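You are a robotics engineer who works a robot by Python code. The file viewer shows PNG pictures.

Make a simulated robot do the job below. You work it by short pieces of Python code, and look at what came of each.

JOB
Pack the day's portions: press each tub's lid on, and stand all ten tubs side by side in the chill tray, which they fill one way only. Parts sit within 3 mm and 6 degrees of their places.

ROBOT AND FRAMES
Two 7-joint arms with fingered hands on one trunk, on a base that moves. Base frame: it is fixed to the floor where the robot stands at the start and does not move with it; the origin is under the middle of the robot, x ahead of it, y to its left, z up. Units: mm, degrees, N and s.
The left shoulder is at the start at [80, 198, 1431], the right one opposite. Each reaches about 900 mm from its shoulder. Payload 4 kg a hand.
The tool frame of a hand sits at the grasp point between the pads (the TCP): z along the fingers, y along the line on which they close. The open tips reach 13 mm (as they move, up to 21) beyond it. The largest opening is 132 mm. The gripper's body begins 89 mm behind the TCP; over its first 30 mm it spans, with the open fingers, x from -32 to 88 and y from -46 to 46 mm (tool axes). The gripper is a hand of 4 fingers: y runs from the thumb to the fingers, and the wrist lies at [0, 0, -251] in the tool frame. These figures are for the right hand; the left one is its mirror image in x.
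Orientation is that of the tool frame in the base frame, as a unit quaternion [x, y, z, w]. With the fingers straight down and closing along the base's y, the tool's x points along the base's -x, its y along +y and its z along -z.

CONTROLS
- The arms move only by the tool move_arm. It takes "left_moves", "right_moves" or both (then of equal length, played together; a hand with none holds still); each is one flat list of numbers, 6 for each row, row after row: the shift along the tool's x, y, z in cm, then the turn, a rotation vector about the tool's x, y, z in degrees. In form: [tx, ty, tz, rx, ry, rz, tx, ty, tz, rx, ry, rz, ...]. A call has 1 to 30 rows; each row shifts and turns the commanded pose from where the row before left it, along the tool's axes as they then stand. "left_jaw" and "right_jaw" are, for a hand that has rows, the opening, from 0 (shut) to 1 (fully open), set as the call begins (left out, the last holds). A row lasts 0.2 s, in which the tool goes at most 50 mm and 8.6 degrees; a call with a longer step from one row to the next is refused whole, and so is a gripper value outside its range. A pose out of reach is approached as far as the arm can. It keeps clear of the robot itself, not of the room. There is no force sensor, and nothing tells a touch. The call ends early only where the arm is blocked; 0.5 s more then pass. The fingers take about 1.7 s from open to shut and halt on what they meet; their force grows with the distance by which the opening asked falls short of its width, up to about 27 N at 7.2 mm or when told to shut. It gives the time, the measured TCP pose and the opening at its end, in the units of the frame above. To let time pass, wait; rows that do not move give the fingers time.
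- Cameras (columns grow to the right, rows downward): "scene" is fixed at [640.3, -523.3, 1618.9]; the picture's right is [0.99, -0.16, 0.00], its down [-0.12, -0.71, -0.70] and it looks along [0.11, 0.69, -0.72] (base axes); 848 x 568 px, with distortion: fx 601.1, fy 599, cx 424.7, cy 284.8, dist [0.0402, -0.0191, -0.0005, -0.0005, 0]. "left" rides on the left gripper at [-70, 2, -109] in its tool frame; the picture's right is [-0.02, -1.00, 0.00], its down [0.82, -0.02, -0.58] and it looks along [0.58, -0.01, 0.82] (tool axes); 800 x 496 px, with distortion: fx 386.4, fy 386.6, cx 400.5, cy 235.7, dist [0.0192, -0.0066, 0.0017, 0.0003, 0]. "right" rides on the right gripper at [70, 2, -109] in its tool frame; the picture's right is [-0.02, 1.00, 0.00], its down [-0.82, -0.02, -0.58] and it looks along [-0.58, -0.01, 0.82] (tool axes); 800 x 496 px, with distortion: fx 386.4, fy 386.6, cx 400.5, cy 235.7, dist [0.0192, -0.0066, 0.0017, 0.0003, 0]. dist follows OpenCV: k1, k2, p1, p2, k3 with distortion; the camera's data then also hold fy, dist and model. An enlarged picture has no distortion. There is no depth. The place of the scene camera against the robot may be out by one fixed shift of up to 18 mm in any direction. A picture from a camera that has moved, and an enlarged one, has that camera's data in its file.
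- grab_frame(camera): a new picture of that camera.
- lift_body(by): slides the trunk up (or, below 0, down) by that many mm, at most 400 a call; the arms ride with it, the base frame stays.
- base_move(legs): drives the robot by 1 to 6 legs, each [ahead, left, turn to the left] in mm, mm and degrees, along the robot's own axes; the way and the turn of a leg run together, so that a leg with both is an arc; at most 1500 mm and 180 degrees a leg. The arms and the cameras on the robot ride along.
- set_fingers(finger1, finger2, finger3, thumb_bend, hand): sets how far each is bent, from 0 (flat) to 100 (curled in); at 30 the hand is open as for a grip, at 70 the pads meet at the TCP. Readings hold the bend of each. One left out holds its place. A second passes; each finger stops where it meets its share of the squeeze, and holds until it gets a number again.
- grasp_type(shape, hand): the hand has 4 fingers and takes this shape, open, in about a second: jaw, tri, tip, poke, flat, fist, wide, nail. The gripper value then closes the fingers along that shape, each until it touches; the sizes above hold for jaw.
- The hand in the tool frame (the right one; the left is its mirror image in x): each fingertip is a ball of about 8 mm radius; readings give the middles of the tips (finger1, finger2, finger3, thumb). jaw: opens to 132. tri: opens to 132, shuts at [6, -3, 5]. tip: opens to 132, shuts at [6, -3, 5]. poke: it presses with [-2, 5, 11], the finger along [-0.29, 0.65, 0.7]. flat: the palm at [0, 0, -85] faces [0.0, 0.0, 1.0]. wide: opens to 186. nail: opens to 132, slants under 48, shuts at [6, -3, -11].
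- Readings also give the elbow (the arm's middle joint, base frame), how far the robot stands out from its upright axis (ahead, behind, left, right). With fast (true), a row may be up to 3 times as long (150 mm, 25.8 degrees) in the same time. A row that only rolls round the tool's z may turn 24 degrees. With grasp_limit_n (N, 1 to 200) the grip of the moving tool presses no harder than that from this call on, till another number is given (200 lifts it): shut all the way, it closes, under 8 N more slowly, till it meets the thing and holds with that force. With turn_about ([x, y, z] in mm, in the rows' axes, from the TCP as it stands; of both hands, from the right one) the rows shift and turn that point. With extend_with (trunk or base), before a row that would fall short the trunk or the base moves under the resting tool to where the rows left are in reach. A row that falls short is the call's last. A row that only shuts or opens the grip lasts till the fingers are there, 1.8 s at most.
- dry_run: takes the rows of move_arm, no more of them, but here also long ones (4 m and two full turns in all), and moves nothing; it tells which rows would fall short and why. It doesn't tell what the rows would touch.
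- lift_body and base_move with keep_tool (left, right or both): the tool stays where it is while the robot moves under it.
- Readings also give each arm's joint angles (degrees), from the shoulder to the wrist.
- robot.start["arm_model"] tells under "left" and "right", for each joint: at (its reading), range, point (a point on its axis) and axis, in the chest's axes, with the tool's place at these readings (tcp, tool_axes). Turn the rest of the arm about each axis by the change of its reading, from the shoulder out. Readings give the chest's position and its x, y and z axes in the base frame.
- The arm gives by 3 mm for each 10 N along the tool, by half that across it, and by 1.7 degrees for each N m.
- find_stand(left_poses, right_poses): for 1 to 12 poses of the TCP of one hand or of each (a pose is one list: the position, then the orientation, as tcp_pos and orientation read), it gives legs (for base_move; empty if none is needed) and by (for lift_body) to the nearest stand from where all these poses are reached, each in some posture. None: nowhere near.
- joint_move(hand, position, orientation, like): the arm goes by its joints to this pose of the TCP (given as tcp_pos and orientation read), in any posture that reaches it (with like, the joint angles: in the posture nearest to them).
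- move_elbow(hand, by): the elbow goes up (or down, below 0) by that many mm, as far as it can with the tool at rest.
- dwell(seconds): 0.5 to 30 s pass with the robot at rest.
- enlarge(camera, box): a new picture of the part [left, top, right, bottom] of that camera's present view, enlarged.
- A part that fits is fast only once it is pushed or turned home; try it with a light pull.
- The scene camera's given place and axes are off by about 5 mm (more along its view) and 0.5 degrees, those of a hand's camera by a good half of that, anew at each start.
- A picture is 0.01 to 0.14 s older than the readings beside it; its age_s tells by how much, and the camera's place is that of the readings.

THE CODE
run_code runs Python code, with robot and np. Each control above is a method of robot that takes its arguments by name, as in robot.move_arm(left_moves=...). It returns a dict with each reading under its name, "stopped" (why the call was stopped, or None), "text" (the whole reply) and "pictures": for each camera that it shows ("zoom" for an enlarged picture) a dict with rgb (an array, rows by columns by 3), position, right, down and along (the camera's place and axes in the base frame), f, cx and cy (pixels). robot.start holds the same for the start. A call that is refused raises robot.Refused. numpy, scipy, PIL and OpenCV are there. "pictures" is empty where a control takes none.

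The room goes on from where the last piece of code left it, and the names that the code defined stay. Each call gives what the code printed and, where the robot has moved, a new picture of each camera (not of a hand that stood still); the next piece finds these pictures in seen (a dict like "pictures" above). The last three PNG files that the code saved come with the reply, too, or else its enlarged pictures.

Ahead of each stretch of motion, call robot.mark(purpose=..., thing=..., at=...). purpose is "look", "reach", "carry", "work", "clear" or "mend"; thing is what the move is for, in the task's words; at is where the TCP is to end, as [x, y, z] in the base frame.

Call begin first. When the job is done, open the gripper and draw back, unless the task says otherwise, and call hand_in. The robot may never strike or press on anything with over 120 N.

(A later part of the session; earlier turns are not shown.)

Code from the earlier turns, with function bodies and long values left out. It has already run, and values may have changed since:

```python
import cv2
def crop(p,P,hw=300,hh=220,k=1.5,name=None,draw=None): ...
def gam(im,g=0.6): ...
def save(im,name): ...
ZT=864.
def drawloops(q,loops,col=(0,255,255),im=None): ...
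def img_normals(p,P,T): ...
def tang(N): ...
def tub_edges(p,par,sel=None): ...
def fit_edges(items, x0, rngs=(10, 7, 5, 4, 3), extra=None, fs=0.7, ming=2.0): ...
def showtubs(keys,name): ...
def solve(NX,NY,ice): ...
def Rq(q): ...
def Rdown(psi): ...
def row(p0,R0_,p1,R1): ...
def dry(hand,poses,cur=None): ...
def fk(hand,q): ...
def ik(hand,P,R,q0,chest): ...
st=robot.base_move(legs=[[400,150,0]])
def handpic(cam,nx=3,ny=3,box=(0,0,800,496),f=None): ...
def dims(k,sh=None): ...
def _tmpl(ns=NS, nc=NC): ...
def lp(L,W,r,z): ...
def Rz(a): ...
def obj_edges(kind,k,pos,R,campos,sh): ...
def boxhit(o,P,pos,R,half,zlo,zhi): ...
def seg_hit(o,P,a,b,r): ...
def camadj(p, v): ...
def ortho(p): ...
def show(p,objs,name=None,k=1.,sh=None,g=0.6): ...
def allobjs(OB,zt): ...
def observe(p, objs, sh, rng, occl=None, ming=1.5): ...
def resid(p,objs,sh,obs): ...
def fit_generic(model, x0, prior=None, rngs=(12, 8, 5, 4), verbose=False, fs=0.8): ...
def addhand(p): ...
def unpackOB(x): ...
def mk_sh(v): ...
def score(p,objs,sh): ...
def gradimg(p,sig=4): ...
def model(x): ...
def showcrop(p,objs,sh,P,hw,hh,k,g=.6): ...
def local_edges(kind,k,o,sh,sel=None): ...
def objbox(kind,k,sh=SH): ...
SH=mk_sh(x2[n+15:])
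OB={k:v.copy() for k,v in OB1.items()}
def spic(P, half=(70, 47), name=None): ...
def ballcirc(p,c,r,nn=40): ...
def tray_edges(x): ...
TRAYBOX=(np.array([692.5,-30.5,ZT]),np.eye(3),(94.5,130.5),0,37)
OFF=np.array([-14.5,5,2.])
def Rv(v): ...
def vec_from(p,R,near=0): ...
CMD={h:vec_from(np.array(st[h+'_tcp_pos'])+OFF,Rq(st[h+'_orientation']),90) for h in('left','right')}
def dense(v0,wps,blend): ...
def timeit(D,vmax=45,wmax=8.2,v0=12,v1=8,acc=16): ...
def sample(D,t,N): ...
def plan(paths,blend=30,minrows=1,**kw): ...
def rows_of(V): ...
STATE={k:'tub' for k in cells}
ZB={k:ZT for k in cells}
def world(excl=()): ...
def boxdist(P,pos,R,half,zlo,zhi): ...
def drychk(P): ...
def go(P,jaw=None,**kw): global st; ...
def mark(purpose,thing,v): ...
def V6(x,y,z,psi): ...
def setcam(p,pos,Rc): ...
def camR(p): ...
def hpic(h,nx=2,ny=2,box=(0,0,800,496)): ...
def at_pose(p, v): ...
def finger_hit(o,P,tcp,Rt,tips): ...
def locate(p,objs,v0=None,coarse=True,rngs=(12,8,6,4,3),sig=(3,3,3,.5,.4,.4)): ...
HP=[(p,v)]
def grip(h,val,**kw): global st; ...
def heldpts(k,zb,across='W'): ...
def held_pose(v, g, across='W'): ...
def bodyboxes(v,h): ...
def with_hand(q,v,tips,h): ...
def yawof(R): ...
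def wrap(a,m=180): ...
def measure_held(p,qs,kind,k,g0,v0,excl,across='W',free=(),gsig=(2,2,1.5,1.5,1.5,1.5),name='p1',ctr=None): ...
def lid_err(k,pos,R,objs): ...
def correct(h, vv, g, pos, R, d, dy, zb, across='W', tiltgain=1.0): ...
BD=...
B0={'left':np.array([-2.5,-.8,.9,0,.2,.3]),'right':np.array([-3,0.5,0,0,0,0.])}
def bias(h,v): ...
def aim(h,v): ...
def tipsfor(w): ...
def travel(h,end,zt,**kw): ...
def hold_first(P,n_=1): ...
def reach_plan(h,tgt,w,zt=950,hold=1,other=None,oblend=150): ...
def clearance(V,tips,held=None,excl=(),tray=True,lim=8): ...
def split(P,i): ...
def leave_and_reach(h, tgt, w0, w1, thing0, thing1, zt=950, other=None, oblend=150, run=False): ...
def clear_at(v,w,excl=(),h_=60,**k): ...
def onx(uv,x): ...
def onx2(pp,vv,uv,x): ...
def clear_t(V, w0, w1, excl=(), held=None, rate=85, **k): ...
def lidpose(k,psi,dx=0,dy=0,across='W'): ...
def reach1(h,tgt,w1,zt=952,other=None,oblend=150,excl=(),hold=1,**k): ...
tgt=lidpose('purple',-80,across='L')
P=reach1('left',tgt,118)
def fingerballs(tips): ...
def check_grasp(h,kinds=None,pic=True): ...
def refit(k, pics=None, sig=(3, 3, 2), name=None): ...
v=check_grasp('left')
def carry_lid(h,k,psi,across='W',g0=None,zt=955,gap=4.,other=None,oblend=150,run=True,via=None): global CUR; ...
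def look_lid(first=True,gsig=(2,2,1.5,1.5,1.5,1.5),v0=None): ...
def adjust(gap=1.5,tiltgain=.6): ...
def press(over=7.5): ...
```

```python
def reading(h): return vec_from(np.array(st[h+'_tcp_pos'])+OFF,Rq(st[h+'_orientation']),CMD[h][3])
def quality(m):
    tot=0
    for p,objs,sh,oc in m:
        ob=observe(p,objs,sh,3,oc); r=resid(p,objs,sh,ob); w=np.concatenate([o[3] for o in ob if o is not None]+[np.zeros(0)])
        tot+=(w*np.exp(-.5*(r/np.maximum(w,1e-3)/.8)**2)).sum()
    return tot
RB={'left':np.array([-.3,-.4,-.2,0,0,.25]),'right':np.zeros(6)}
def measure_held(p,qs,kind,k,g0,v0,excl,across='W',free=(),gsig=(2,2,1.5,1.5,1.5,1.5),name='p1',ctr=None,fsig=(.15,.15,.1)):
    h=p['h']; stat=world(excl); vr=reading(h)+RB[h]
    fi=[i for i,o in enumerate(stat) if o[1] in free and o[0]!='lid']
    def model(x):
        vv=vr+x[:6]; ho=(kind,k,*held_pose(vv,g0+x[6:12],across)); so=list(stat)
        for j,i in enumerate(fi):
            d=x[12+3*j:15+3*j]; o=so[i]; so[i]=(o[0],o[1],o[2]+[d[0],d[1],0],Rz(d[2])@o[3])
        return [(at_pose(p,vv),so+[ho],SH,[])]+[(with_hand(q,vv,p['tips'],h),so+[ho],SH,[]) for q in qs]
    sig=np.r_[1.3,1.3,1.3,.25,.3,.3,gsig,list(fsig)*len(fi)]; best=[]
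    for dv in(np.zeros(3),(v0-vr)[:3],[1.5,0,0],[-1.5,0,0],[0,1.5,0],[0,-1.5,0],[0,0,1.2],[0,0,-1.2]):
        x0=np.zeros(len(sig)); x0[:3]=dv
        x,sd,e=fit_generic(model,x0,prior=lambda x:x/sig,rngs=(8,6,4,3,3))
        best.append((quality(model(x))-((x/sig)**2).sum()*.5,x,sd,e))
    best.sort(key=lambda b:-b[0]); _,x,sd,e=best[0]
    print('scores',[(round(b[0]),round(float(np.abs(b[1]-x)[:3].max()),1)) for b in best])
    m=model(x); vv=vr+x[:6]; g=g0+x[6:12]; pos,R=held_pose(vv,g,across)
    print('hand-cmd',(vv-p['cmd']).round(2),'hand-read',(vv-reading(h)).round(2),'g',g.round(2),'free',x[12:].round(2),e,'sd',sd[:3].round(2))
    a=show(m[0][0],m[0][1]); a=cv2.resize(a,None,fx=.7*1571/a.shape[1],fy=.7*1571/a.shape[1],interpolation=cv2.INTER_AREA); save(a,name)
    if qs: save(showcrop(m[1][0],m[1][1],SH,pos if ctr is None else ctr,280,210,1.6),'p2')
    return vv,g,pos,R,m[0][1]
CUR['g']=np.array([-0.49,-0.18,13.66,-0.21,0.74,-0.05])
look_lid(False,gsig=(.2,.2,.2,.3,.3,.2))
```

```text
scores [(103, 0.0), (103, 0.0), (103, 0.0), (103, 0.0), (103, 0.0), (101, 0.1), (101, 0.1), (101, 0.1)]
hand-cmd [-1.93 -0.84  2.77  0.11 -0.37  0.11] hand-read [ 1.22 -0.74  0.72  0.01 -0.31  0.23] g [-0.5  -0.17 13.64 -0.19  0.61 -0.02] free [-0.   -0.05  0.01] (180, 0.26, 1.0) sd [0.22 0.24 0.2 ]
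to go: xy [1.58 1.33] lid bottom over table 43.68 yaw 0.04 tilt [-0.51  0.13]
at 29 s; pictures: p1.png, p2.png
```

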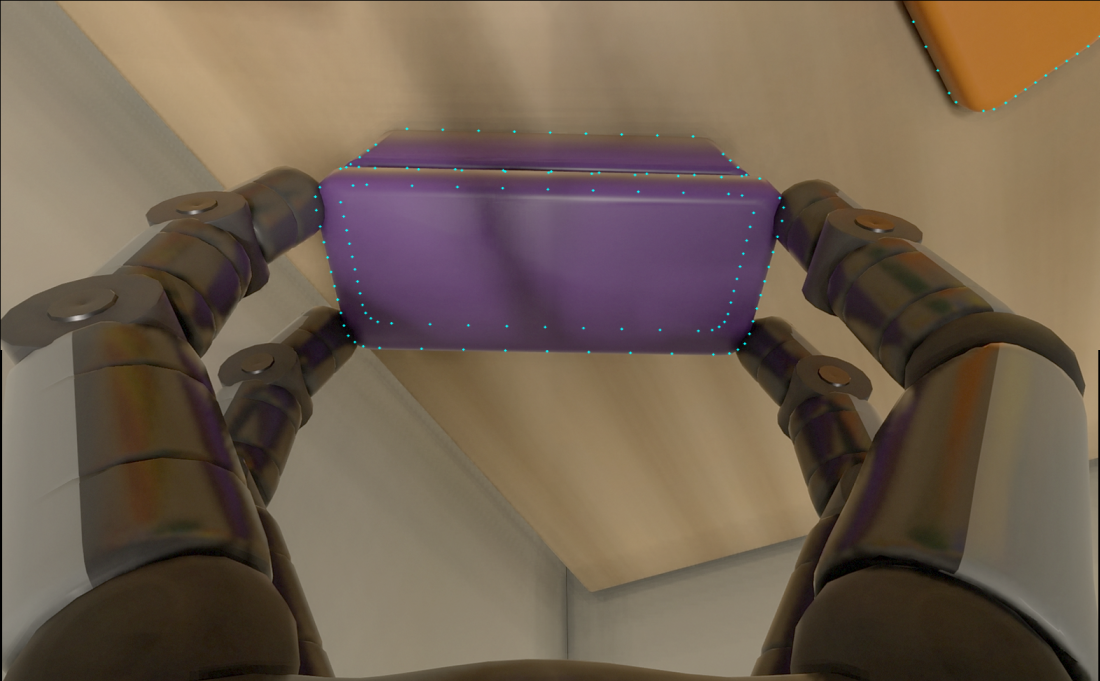

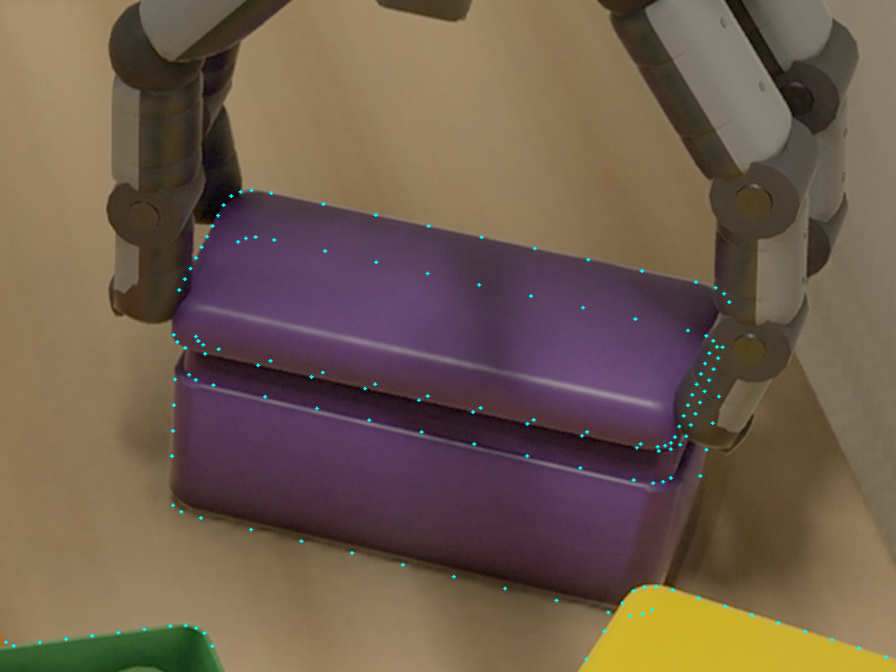

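```python
BD['left'].append((CMD['left'].copy(),CUR['vv']-CMD['left']))
def bias(h,v):
    w=[1.];b=[B0[h]]
    for c,d in BD[h]: w.append(1/(.25+(np.linalg.norm(c[:2]-v[:2])/130)**2+(wrap(c[3]-v[3],360)/150)**2)); b.append(d)
    return np.average(b,axis=0,weights=w)
def relax(h,vv,f=.55): return (bias(h,CMD[h])-(vv-CMD[h]))*f*[1,1,1,0,0,0]   # the change of the arm's error to be expected
def press(over=7.5):
    C=CUR; h=C['h']; c0=CMD[h].copy(); zb=C['pos'][2]; rl=relax(h,C['vv'])
    t1=correct(h,C['vv'],C['g'],C['pos'],C['R'],C['d'],C['dy'],max(zb-1.,min(zb,ZT+SH['H']+2)),C['across'],.4)-rl*[1,1,0,0,0,0]
    t2=t1.copy(); t2[2]=c0[2]-(zb-ZT-33.9)-over-rl[2]; print('step',(t2-c0).round(2))
    mark('work',C['k']+' lid',t2); go({h:np.vstack([c0,np.linspace(t1,t2,6)])})
    v0=C['vv']+t2-c0+[0,0,over-1,0,0,0]; p=hpic(h); t=OB['tub',C['k']]; q=spic([t[0],t[1],ZT+35])
    vv,g,pos,R,objs=measure_held(p,[q],'held',C['k'],C['g']-[0,0,1,0,0,0],v0,[('lid',C['k'])],across=C['across'],free=[C['k']],gsig=(.7,.7,1.5,1,1,.5),fsig=(.5,.5,.3))
    lid_err(C['k'],pos,R,objs); save(gam(crop(q,pos,250,170,2)['rgb']),'p2'); C.update(pos2=pos,R2=R,vv2=vv,over=over)
press()
```

```text
step [  1.37   1.04 -16.86   0.04   0.05   0.2 ]
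left 6 rows t 30.4 cmd [986.3 411.5 901.7 -30.6] meas-cmd [-1.23 -1.15  8.01  0.06  0.13 -0.05] w 98.6
["left joints allow a turn about the tool's z of: [170.0, -180.0]"]
scores [(97, 0.0), (96, 0.2), (95, 0.2), (94, 0.2), (94, 0.1), (94, 0.2), (94, 0.2), (94, 0.2)]
hand-cmd [-1.56 -1.52  8.85  0.1  -0.13  0.33] hand-read [-0.33 -0.38  0.84  0.04 -0.26  0.39] g [-0.74 -0.24 12.46  0.13  0.05 -0.13] free [-0.2  -0.24  0.02] (188, 0.36, 0.99) sd [0.26 0.28 0.22]
to go: xy [-0.07  0.88] lid bottom over table 34.09 yaw -0.07 tilt [0.47 0.15]
at 30 s; pictures: scene, left, p1.png, p2.png
```

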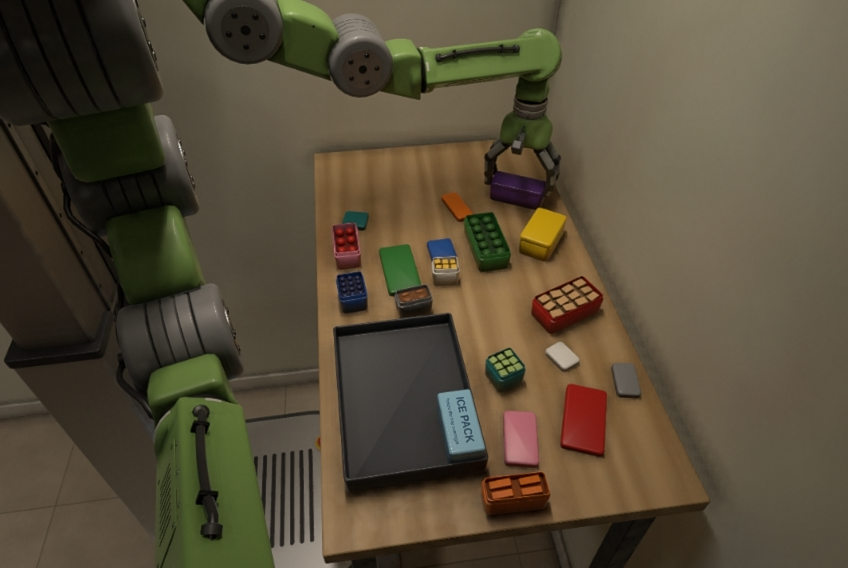

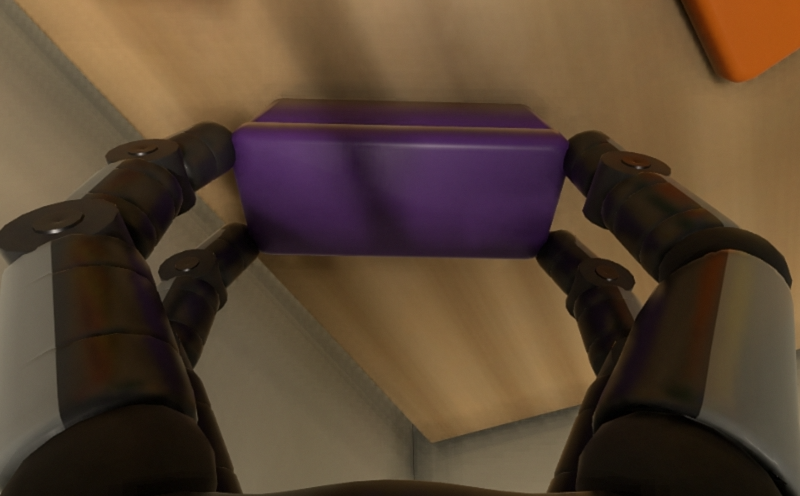

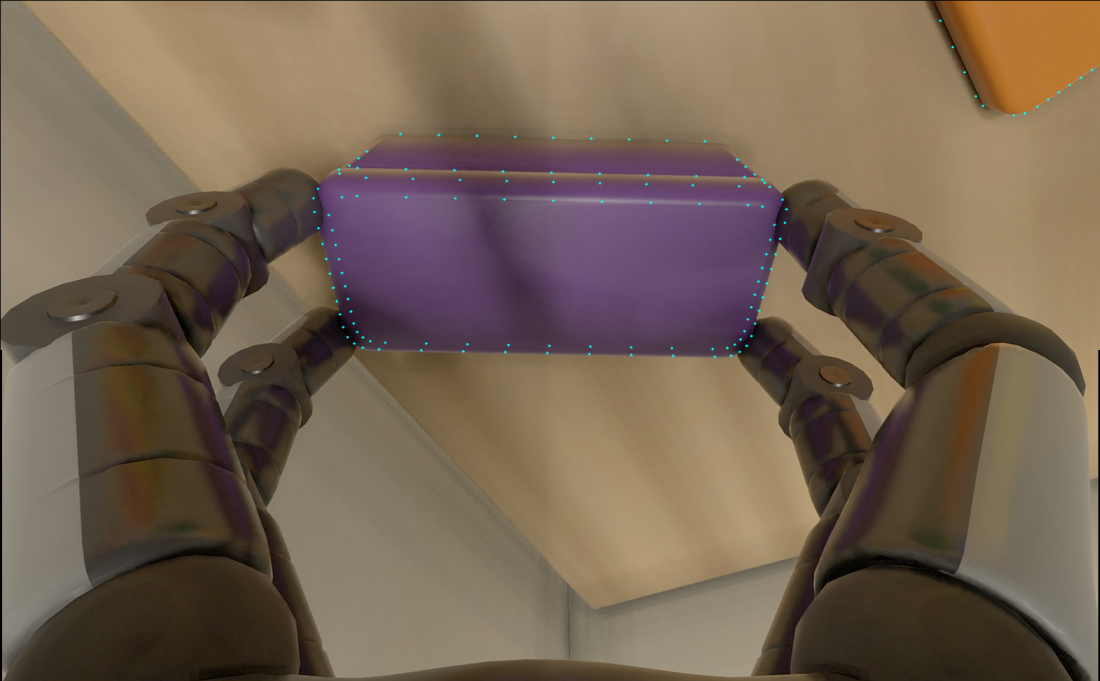

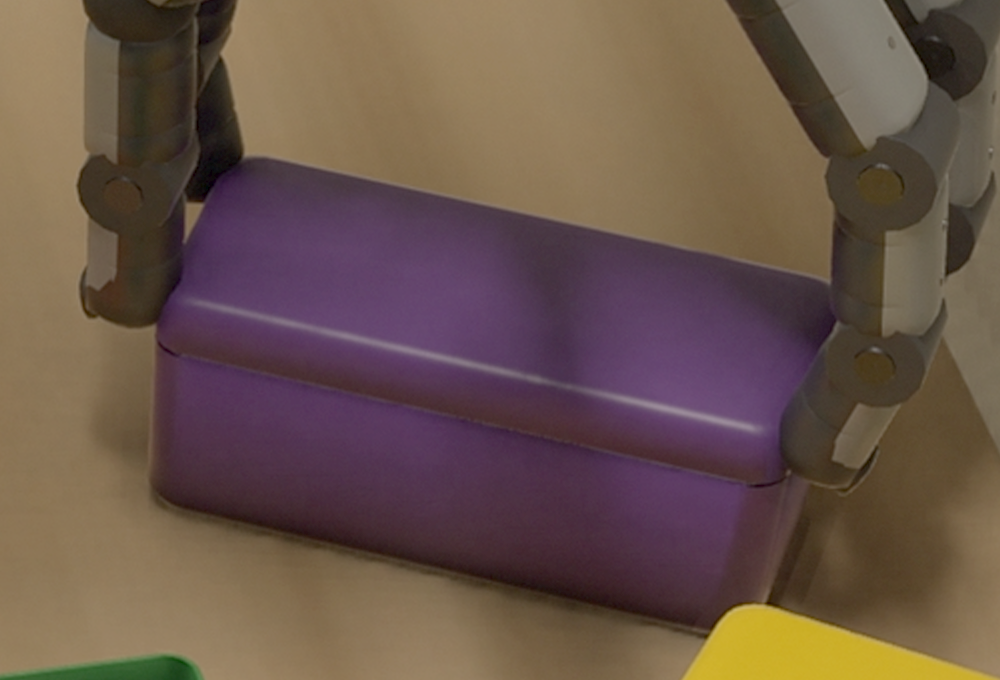

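```python
def done_lid():
    k=CUR['k']; STATE[k]='closed'; del OB['lid',k]
    OB['tub',k][:2]=(OB['tub',k][:2]+CUR['pos2'][:2])/2
c0=CMD['left'].copy(); go({'left':np.linspace(c0,c0+[0,0,6,0,0,0],2)}); done_lid()
refit('yellow')
for dx in(10,14,18,22):
    print(dx,[clear_at(lidpose('green',0,dx,dy),w,[('lid','green')]) for w,dy in((68,0),(68,1))])
for dy,w in((0,54),(-6,66),(-12,78),(-16,86),(-20,94)):
    print('blue',dy,w,clear_at(lidpose('blue',0,0,dy),w,[('lid','green')]))
```

```text
left 1 rows t 30.9 cmd [986.3 411.5 907.7 -30.6] meas-cmd [-0.83  0.35  3.01  0.06  0.23  0.  ] w 98.6
["left joints allow a turn about the tool's z of: [170.0, -180.0]"]
refit yellow [ 0.09  0.32 -0.06] [0.09 0.11 0.16] (60, 0.14, 1.0)
10 [{('f', ('tub', 'pink')): 1.3, ('f', ('tub', 'white')): 1.5}, {('f', ('tub', 'pink')): 2.3, ('f', ('lid', 'blue')): 7.2, ('f', ('tub', 'white')): 1.5}]
14 [{('f', ('tub', 'pink')): 1.2, ('f', ('tub', 'white')): 5.5}, {('f', ('tub', 'pink')): 2.2, ('f', ('lid', 'blue')): 7.2, ('f', ('tub', 'white')): 5.5}]
18 [{('f', ('tub', 'pink')): 1.1}, {('f', ('tub', 'pink')): 2.1, ('f', ('lid', 'blue')): 7.2}]
22 [{('f', ('tub', 'pink')): 0.9}, {('f', ('tub', 'pink')): 1.9, ('f', ('lid', 'blue')): 7.2}]
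blue 0 54 {('f', ('lid', 'blue')): 3.6, ('f', ('tub', 'green')): -6.7}
blue -6 66 {('f', ('lid', 'blue')): 3.6, ('f', ('tub', 'green')): -4.0}
blue -12 78 {('f', ('lid', 'blue')): 3.6, ('f', ('tub', 'green')): -0.7}
blue -16 86 {('f', ('lid', 'blue')): 3.6, ('f', ('tub', 'green')): 1.7}
blue -20 94 {('f', ('lid', 'blue')): 3.6, ('f', ('tub', 'green')): 3.5}
at 31 s; pictures: scene, 173_zoom.png
```

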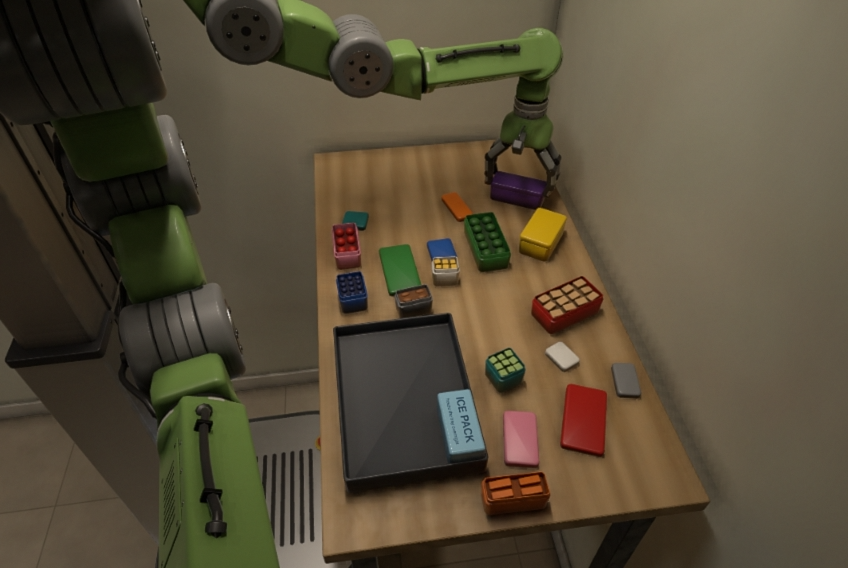

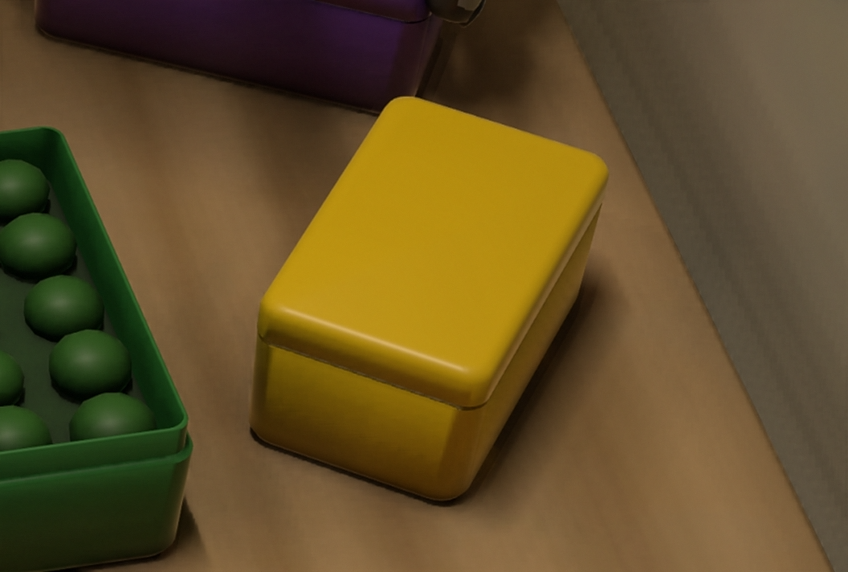

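```python
def reach2(h,tgt,w0,w1,thing0,thing1,zt=955,other=None,oblend=150,run=True,excl=(),lift=22,via=None,minclear=0.5,**k):
    # open to w0 and rise, then travel to tgt while the fingers go to w1
    end=aim(h,tgt); wps,bl=travel(h,end,zt)
    if via is not None: wps.insert(1,via); bl.insert(1,(150,150))
    paths={h:wps}; blends={h:bl}
    if other: paths.update(other); blends.update({o:oblend for o in other})
    P=hold_first(plan(paths,blend=blends,v0=10,v1=5),1); b=np.linspace(bias(h,CMD[h]),bias(h,tgt),len(P[h]))*[1,1,1,0,0,0]
    w=st[h+'_gripper_width']; dr=drychk(P)
    if w1>=w0-1:
        cl=clear_t(P[h]+b,max(w,w0-6),w1,excl,**k); print(len(P[h])-1,'rows;',dr,cl)
        if not run or 'every row' not in dr or min(list(cl.values())+[9])<minclear: return False
        mark('reach',thing1,end); return go(P,jaw={h:w1/132})
    i=int(np.argmax(P[h][:,2]>=min(zt-3,CMD[h][2]+lift))); A,B=split(P,i)
    c1=clearance(A[h]+b[:i+1],tipsfor(w0),excl=excl,**k); c2=clear_t(B[h]+b[i:],w0,w1,excl,**k)
    print(len(P[h])-1,'rows;',dr,'| up',c1,'| on',c2)
    if not run or 'every row' not in dr or min(list(c1.values())+list(c2.values())+[9])<minclear: return False
    mark('clear',thing0,A[h][-1])
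    if not go(A,jaw={h:w0/132}): return False
    mark('reach',thing1,end); return go(B,jaw={h:w1/132})
def check_grasp(h,tgt,pic=True):
    p=hpic(h); vr=reading(h)+RB[h]; best=[]; objs=world()
    for dv in([0,0,0],(CMD[h]+bias(h,CMD[h])-vr)[:3],[2,0,0],[-2,0,0],[0,2,0],[0,-2,0]):
        mo=lambda x:[(at_pose(p,vr+x),objs,SH,[])]; sig=np.array([1.5,1.5,1.5,.25,.3,.3])
        x,sd,e=fit_generic(mo,np.r_[dv,0,0,0],prior=lambda x:x/sig,rngs=(10,7,5,4,3)); best.append((quality(mo(x))-((x/sig)**2).sum()*.5,x,e))
    _,x,e=max(best,key=lambda b:b[0]); v=vr+x
    print('hand-cmd',(v-CMD[h]).round(2),'hand-read',(v-reading(h)).round(2),e,'off target',(v-tgt).round(1)); HP.append((p,v)); BD[h].append((CMD[h].copy(),v-CMD[h]))
    if pic:
        q=at_pose(p,v); im=show(q,objs); im=drawloops(q,[ballcirc(q,v[:3]+Rv(v)@t,8) for t in p['tips']],im=im,col=(255,0,255)); save(cv2.resize(im,None,fx=.6,fy=.6,interpolation=cv2.INTER_AREA),'p3')
    return v
tgt=lidpose('green',0,14,1.5)
if reach2('left',tgt,116,68,'purple tub','green lid'):
    refit('purple'); v=check_grasp('left',tgt)
```

```text
13 rows; every row is in reach | up {('f', ('closed', 'purple')): 4.5} | on {('f', ('tub', 'white')): 5.5, ('f', ('tub', 'pink')): 2.5, ('f', ('lid', 'green')): 3.0, ('f', ('lid', 'blue')): 7.0}
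left 3 rows t 33.5 cmd [972.  403.1 949.2 -28.7] meas-cmd [-3.82 -1.19  2.85 -0.43  0.23  0.03] w 117.3
["left joints allow a turn about the tool's z of: [180.0, -170.0]"]
left 10 rows t 35.9 cmd [725.  257.2 875.6   2.7] meas-cmd [-3.32  0.23  1.86 -0.24  0.22 -0.05] w 68.0
["left joints allow a turn about the tool's z of: [240.0, -120.0]"]
refit purple [-0.3   0.07 -0.18] [0.09 0.12 0.23] (57, 0.09, 1.0)
hand-cmd [-2.31  0.23  1.55 -0.25 -0.01 -0.1 ] hand-read [ 1.01 -0.01 -0.3  -0.02 -0.23 -0.05] (129, 0.41, 0.98) off target [-0.2  1.   0.4 -0.3 -0.1 -0.5]
at 36 s; pictures: scene, left, p3.png
```

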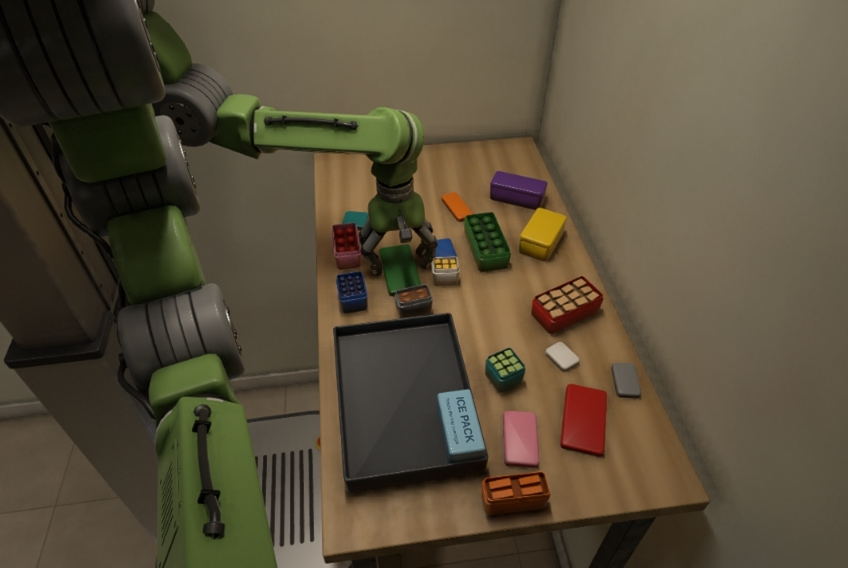

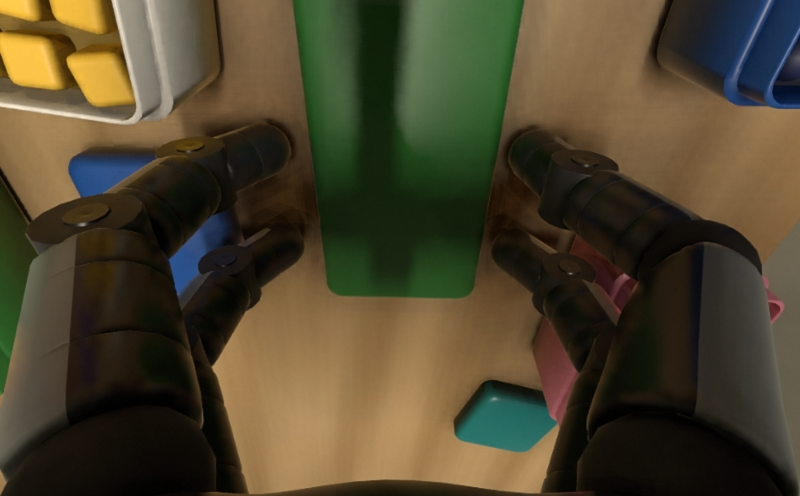

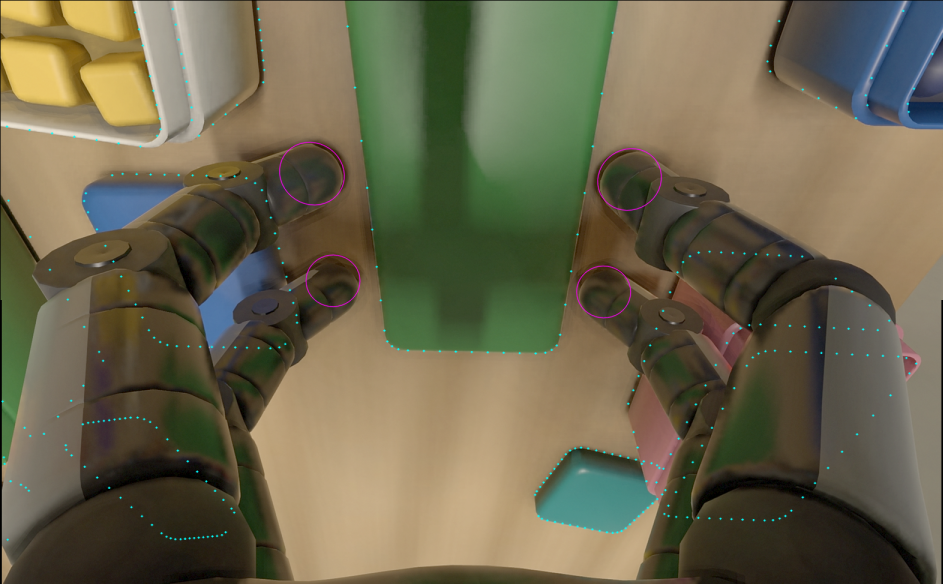

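```python
def g_from(v,k):
    l=OB['lid',k]; return np.r_[Rv(v).T@(np.array([l[0],l[1],ZT])-v[:3]),0,0,0]
g0=g_from(v,'green'); print(g0)
grip('left',0); g0[1]=np.mean([t[1] for t in st['left_fingertips']])
if carry_lid('left','green',0,'W',g0=g0,zt=958): look_lid()
```

```text
[-15.01  -1.4   13.23   0.     0.     0.  ]
t 37.0 w 52.9 [[-17.9, 34.7, 4.4], [17.8, 34.2, 4.5], [18.7, -34.5, 4.7], [-18.0, -33.4, 5.0]] None
9 rows; every row is in reach {('f', ('tub', 'pink')): 5.6, ('f', ('tub', 'white')): 6.4, ('f', ('tub', 'green')): 3.2, ('h', ('tub', 'green')): 2.3}
left 9 rows t 39.2 cmd [888.1 288.  921.1   1.8] meas-cmd [-2.38 -0.95  2.8  -0.05 -0.17  0.06] w 52.5
["left joints allow a turn about the tool's z of: [230.0, -130.0]"]
scores [(159, 0.0), (159, 0.0), (159, 0.0), (159, 0.0), (159, 0.0), (159, 0.0), (159, 0.0), (159, 0.0)]
hand-cmd [-2.05 -1.24  2.05  0.09 -0.2   0.35] hand-read [ 0.33 -0.29 -0.75  0.15 -0.02  0.28] g [-15.17   0.33  12.67   0.03   0.43  -0.48] free [ 0.03 -0.02  0.01] (341, 0.24, 0.97) sd [0.12 0.12 0.13]
to go: xy [-0.26  0.92] lid bottom over table 46.54 yaw -0.57 tilt [ 0.08 -0.17]
at 39 s; pictures: scene, left, p1.png, p2.png
```

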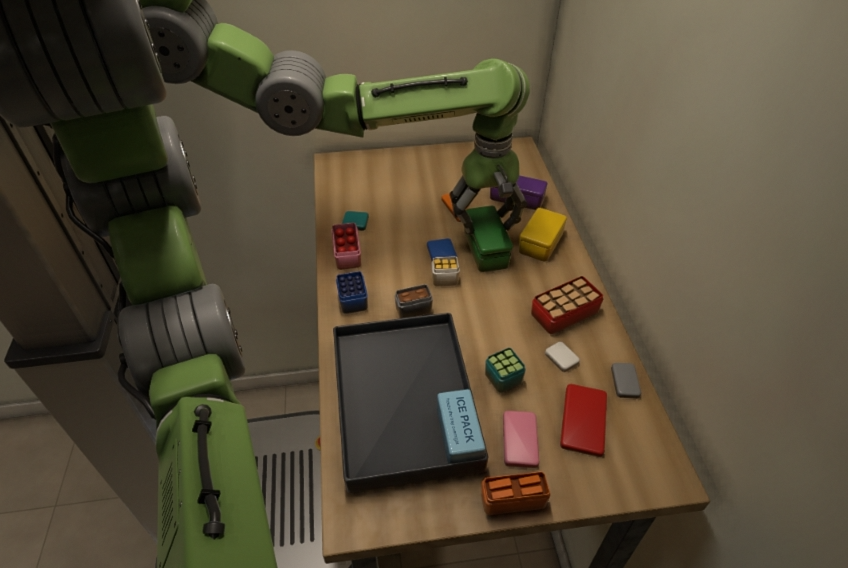

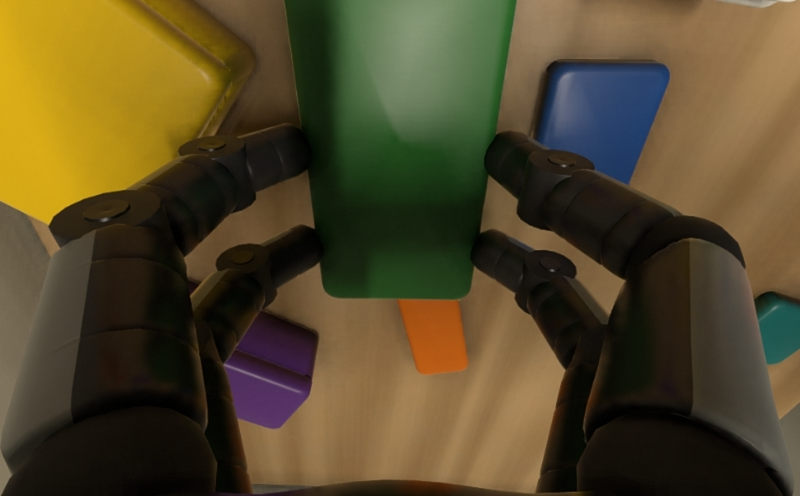

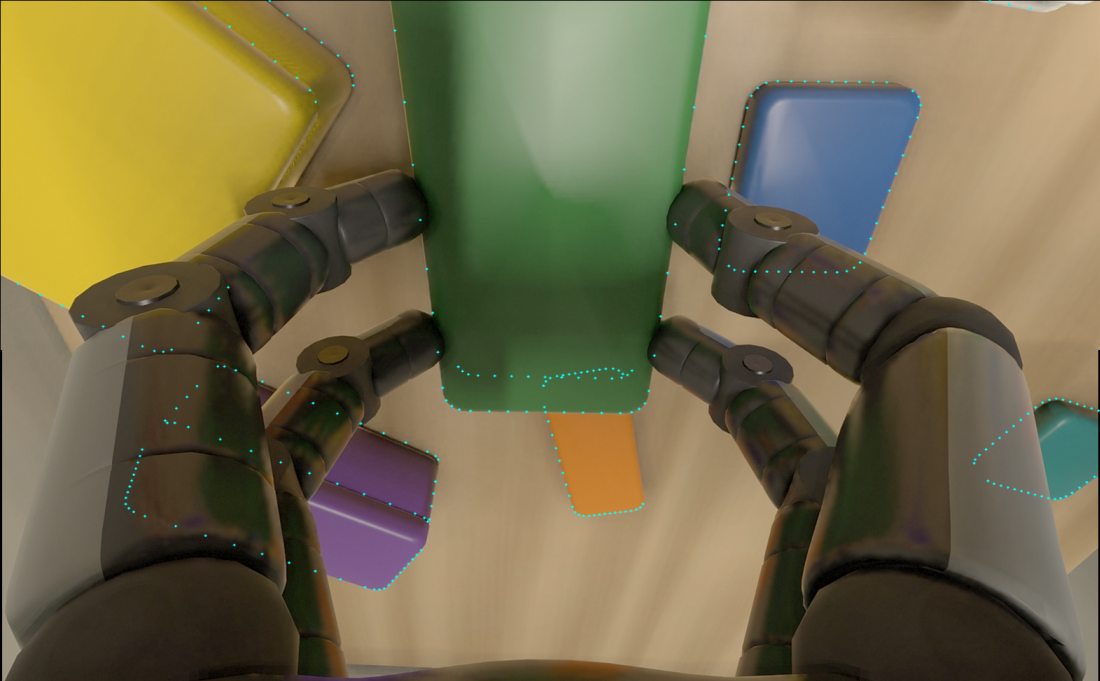

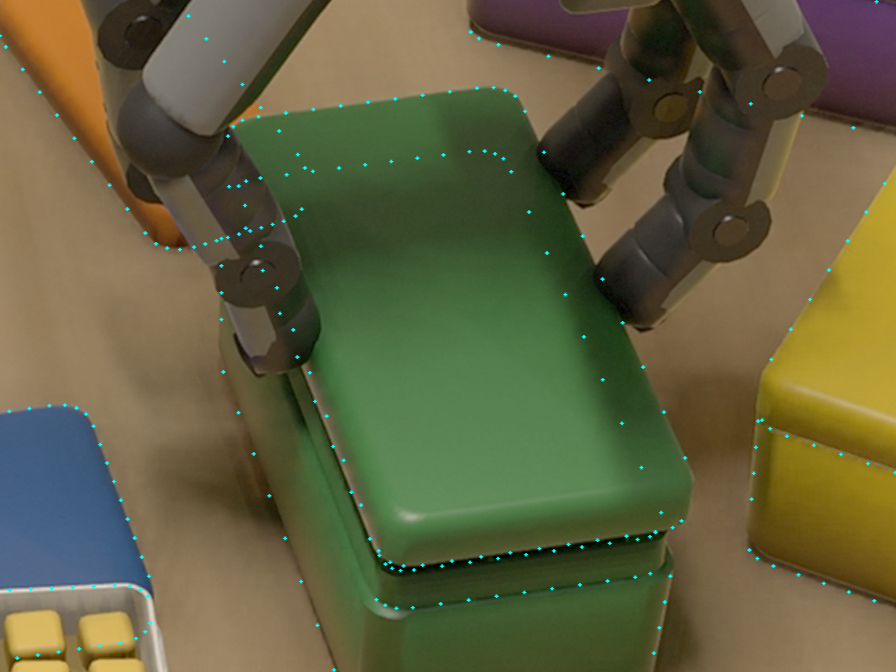

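```python
def press(over=7.5):
    C=CUR; h=C['h']; c0=CMD[h].copy(); zb=C['pos'][2]; rl=relax(h,C['vv'])
    t1=correct(h,C['vv'],C['g'],C['pos'],C['R'],C['d'],C['dy'],max(zb-2.,min(zb,ZT+SH['H']+2)),C['across'],.4)-rl*[1,1,0,0,0,0]
    t2=t1.copy(); t2[2]=c0[2]-(zb-ZT-33.9)-over-rl[2]; t3=t2+[0,0,over-1.5,0,0,0]; print('step',(t2-c0).round(2))
    mark('work',C['k']+' lid',t3); go({h:np.vstack([c0,np.linspace(t1,t2,6),t2,t2,t3])})
    v0=C['vv']+t3-c0+[0,0,1,0,0,0]; p=hpic(h); t=OB['tub',C['k']]; q=spic([t[0],t[1],ZT+35])
    vv,g,pos,R,objs=measure_held(p,[q],'held',C['k'],C['g']-[0,0,.3,0,0,0],v0,[('lid',C['k'])],across=C['across'],free=[C['k']],gsig=(.7,.7,1.5,1,1,.5),fsig=(.5,.5,.3))
    lid_err(C['k'],pos,R,objs); save(gam(crop(q,pos,250,170,2)['rgb']),'p2'); C.update(pos2=pos,R2=R,vv2=vv,over=over)
press()
```

```text
step [ -0.06   0.72 -19.94  -0.57  -0.07  -0.03]
left 9 rows t 41.4 cmd [888.  288.8 907.2   1.3] meas-cmd [-3.02 -0.77  1.74  0.03  0.05  0.1 ] w 52.5
["left joints allow a turn about the tool's z of: [230.0, -130.0]"]
scores [(166, 0.0), (166, 0.0), (165, 0.0), (165, 0.0), (165, 0.0), (165, 0.0), (165, 0.0), (164, 0.1)]
hand-cmd [-2.06 -0.72  2.57  0.12 -0.08  0.32] hand-read [ 0.96  0.05  0.83  0.08 -0.13  0.22] g [-15.14   0.24  12.22  -0.24   0.03  -0.4 ] free [ 0.67  0.16 -0.  ] (360, 0.2, 0.97) sd [0.1  0.11 0.13]
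to go: xy [ 0.66 -0.18] lid bottom over table 33.56 yaw 0.05 tilt [-0.26  0.17]
at 41 s; pictures: scene, left, p1.png, p2.png
```

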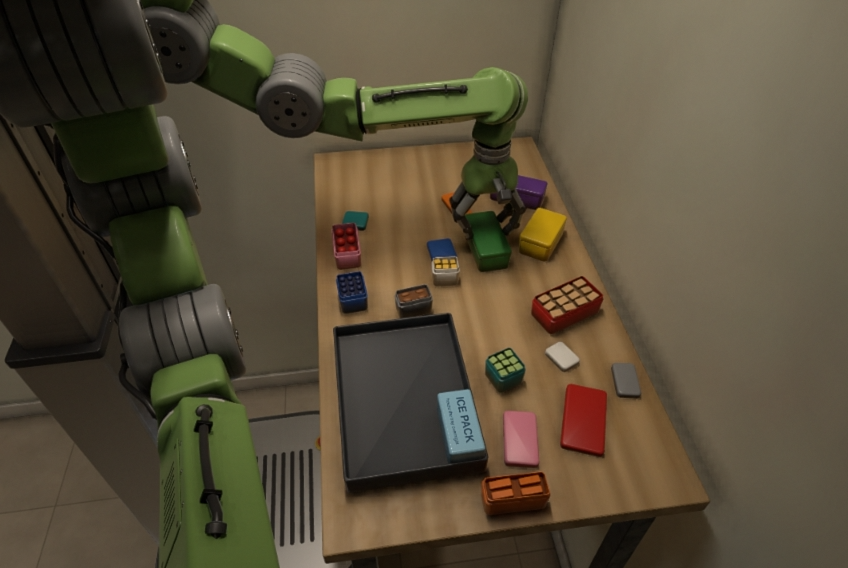

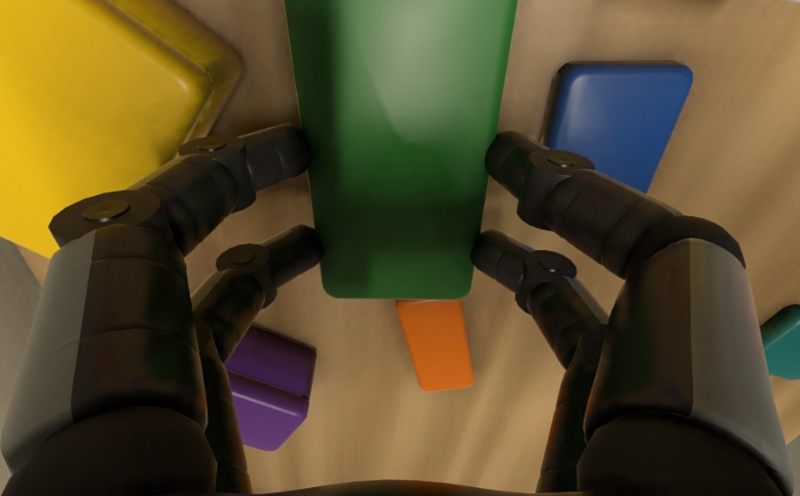

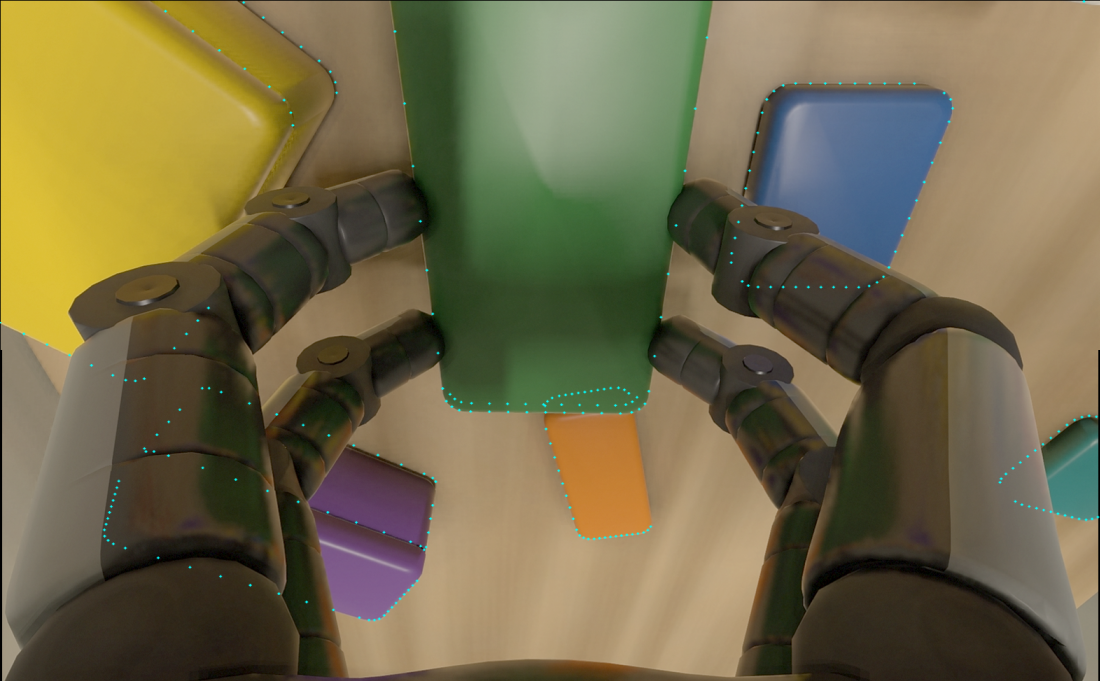

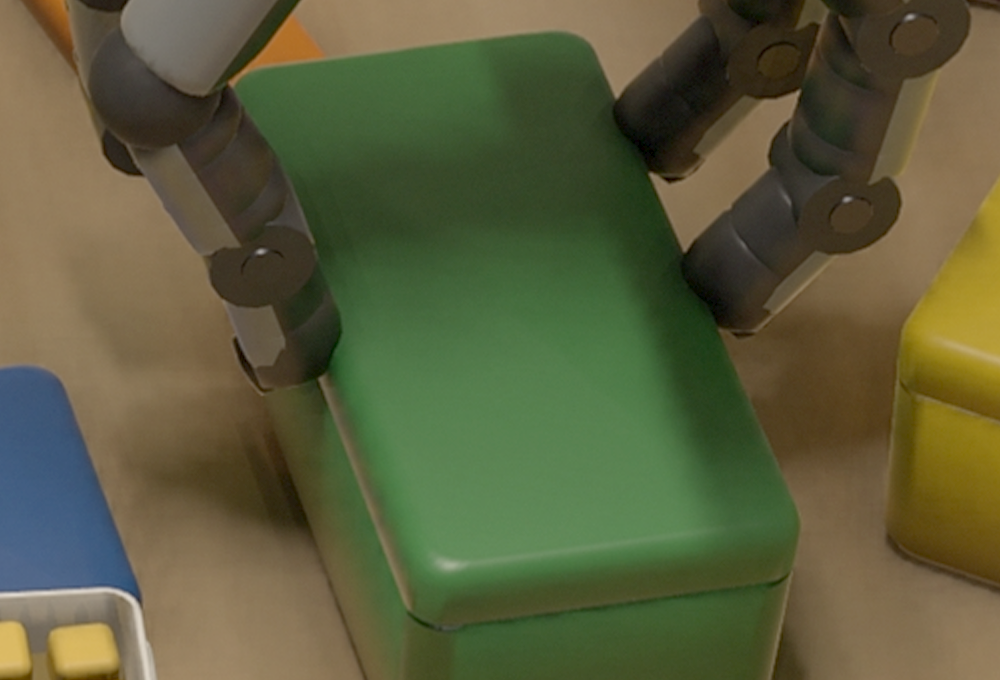

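```python
done_lid()
for dy,w in((-20,94),(-22,100),(-24,104),(-26,108)):
    print('blue',dy,w,clear_at(lidpose('blue',0,0,dy),w))
tgt=lidpose('blue',0,0,-23)
if reach2('left',tgt,68,101,'green tub','blue lid',zt=950):
    refit('green'); v=check_grasp('left',tgt)
```

```text
blue -20 94 {('f', ('lid', 'blue')): 3.6, ('f', ('closed', 'green')): 3.5}
blue -22 100 {('f', ('lid', 'blue')): 4.6, ('f', ('closed', 'green')): 3.9}
blue -24 104 {('f', ('lid', 'blue')): 4.6, ('f', ('closed', 'green')): 4.8}
blue -26 108 {('f', ('lid', 'blue')): 4.6, ('f', ('closed', 'green')): 6.0}
9 rows; every row is in reach {('f', ('closed', 'green')): 4.7, ('f', ('closed', 'yellow')): -0.8, ('f', ('lid', 'blue')): 4.1}
at 41 s; pictures: scene
```

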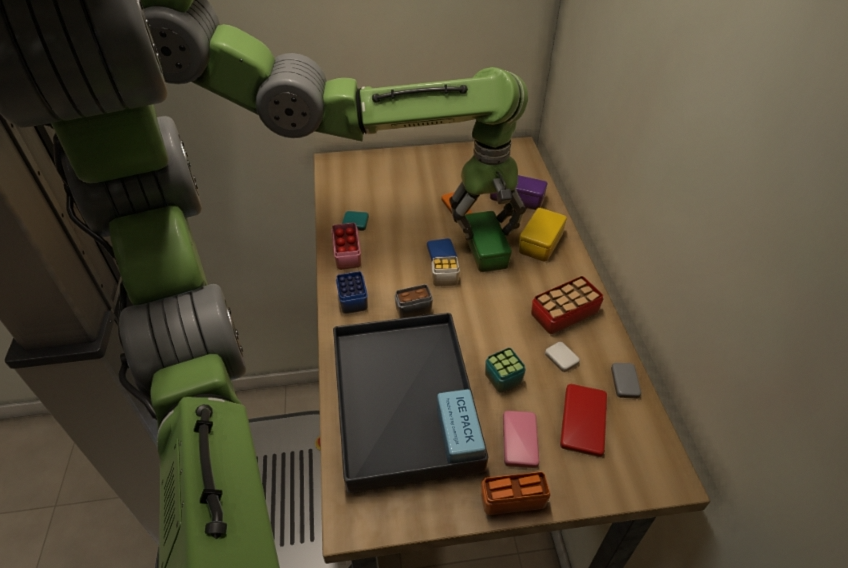

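```python
def reach2(h,tgt,w0,w1,thing0,thing1,zt=955,other=None,oblend=150,run=True,excl=(),lift=22,via=None,minclear=0.5,two=False,**k):
    end=aim(h,tgt); wps,bl=travel(h,end,zt)
    if via is not None: wps.insert(1,via); bl.insert(1,(150,150))
    paths={h:wps}; blends={h:bl}
    if other: paths.update(other); blends.update({o:oblend for o in other})
    P=hold_first(plan(paths,blend=blends,v0=10,v1=5),1); b=np.linspace(bias(h,CMD[h]),bias(h,tgt),len(P[h]))*[1,1,1,0,0,0]
    w=st[h+'_gripper_width']; dr=drychk(P)
    if w1>=w0-1 and not two:
        cl=clear_t(P[h]+b,max(w,w0-6),w1,excl,**k); print(len(P[h])-1,'rows;',dr,cl)
        if not run or 'every row' not in dr or min(list(cl.values())+[9])<minclear: return False
        mark('reach',thing1,end); return go(P,jaw={h:w1/132})
    i=int(np.argmax(P[h][:,2]>=min(zt-3,CMD[h][2]+lift))); A,B=split(P,i)
    c1=clearance(A[h]+b[:i+1],tipsfor(w0),excl=excl,**k); c2=clear_t(B[h]+b[i:],w0,w1,excl,**k)
    print(len(P[h])-1,'rows;',dr,'| up',c1,'| on',c2)
    if not run or 'every row' not in dr or min(list(c1.values())+list(c2.values())+[9])<minclear: return False
    mark('clear',thing0,A[h][-1])
    if not go(A,jaw={h:w0/132}): return False
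    mark('reach',thing1,end); return go(B,jaw={h:w1/132})
if reach2('left',tgt,68,101,'green tub','blue lid',zt=950,two=True):
    refit('green'); v=check_grasp('left',tgt)
```

```text
9 rows; every row is in reach | up {('f', ('closed', 'green')): 4.2} | on {('f', ('closed', 'green')): 4.7, ('f', ('lid', 'blue')): 4.1}
left 3 rows t 43.5 cmd [875.3 287.2 944.    1.5] meas-cmd [-3.3  -2.92  2.54 -0.16  0.04  0.08] w 67.9
["left joints allow a turn about the tool's z of: [240.0, -120.0]"]
left 6 rows t 45.2 cmd [783.9 276.1 875.4   2.8] meas-cmd [-2.48 -1.9   2.14 -0.07  0.03  0.05] w 96.3
["left joints allow a turn about the tool's z of: [230.0, -120.0]"]
refit green [-0.7  -0.2   0.09] [0.08 0.12 0.14] (55, 0.15, 0.96)
hand-cmd [-2.   -2.57  2.41 -0.05 -0.11  0.49] hand-read [ 0.48 -0.67  0.28  0.01 -0.14  0.44] (70, 0.23, 1.0) off target [ 0.2 -2.   1.   0.  -0.1  0.3]
at 45 s; pictures: scene, left, p3.png
```

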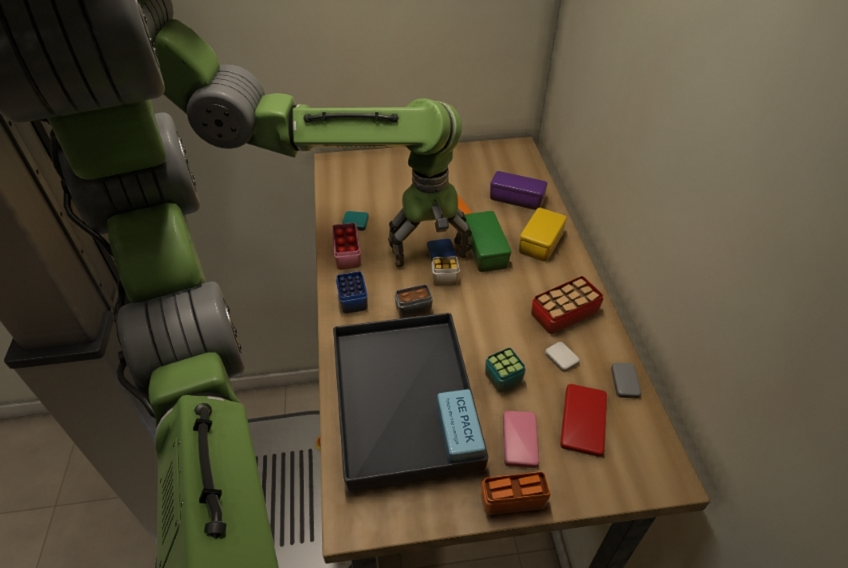

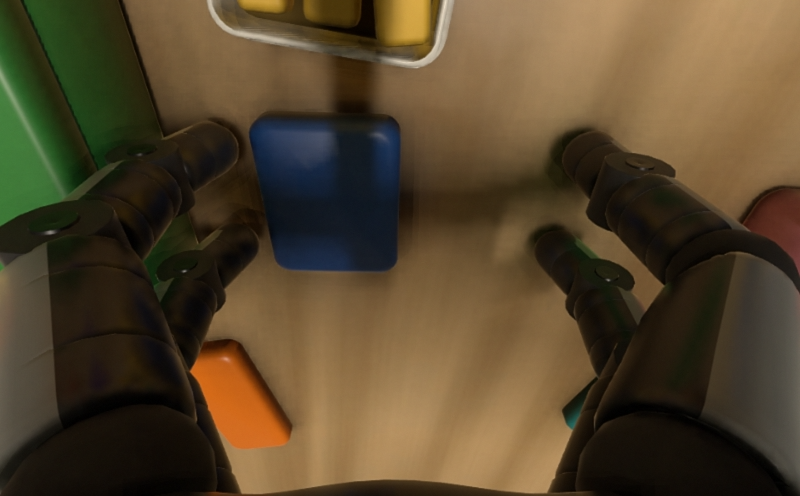

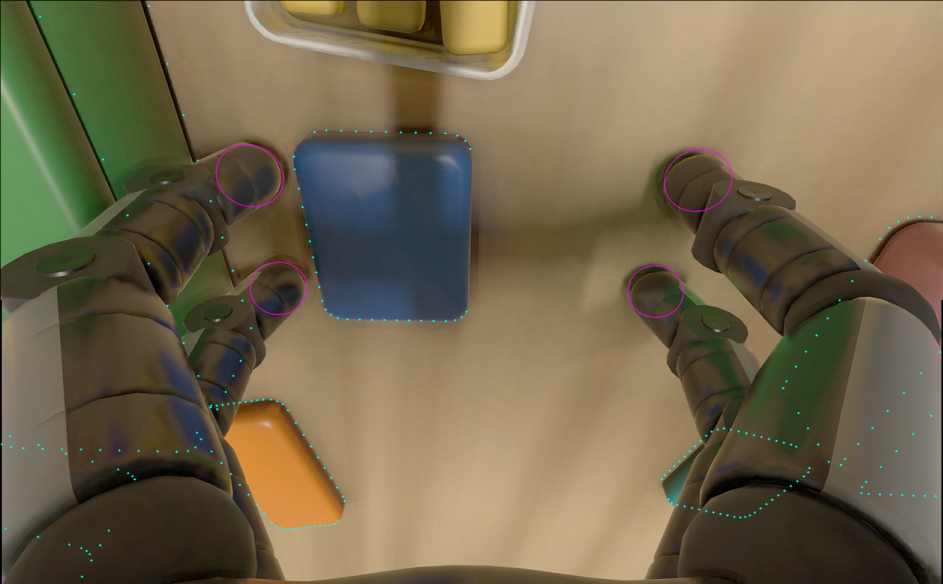

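```python
print(st['left_fingertips'])
g0=g_from(v,'blue'); print(g0)
grip('left',0); g0[1]=np.mean([t[1] for t in st['left_fingertips']])
```

```text
[[-17.0, 58.2, 5.6], [18.6, 57.9, 3.9], [17.7, -57.8, 5.4], [-18.9, -59.6, 5.4]]
[ 2.06 23.   13.66  0.    0.    0.  ]
t 48.0 w 44.2 [[-18.2, 25.2, 4.4], [17.8, 28.2, 4.5], [17.8, -27.9, 4.5], [-18.0, -30.0, 4.0]] None
at 48 s; pictures: scene, left
```

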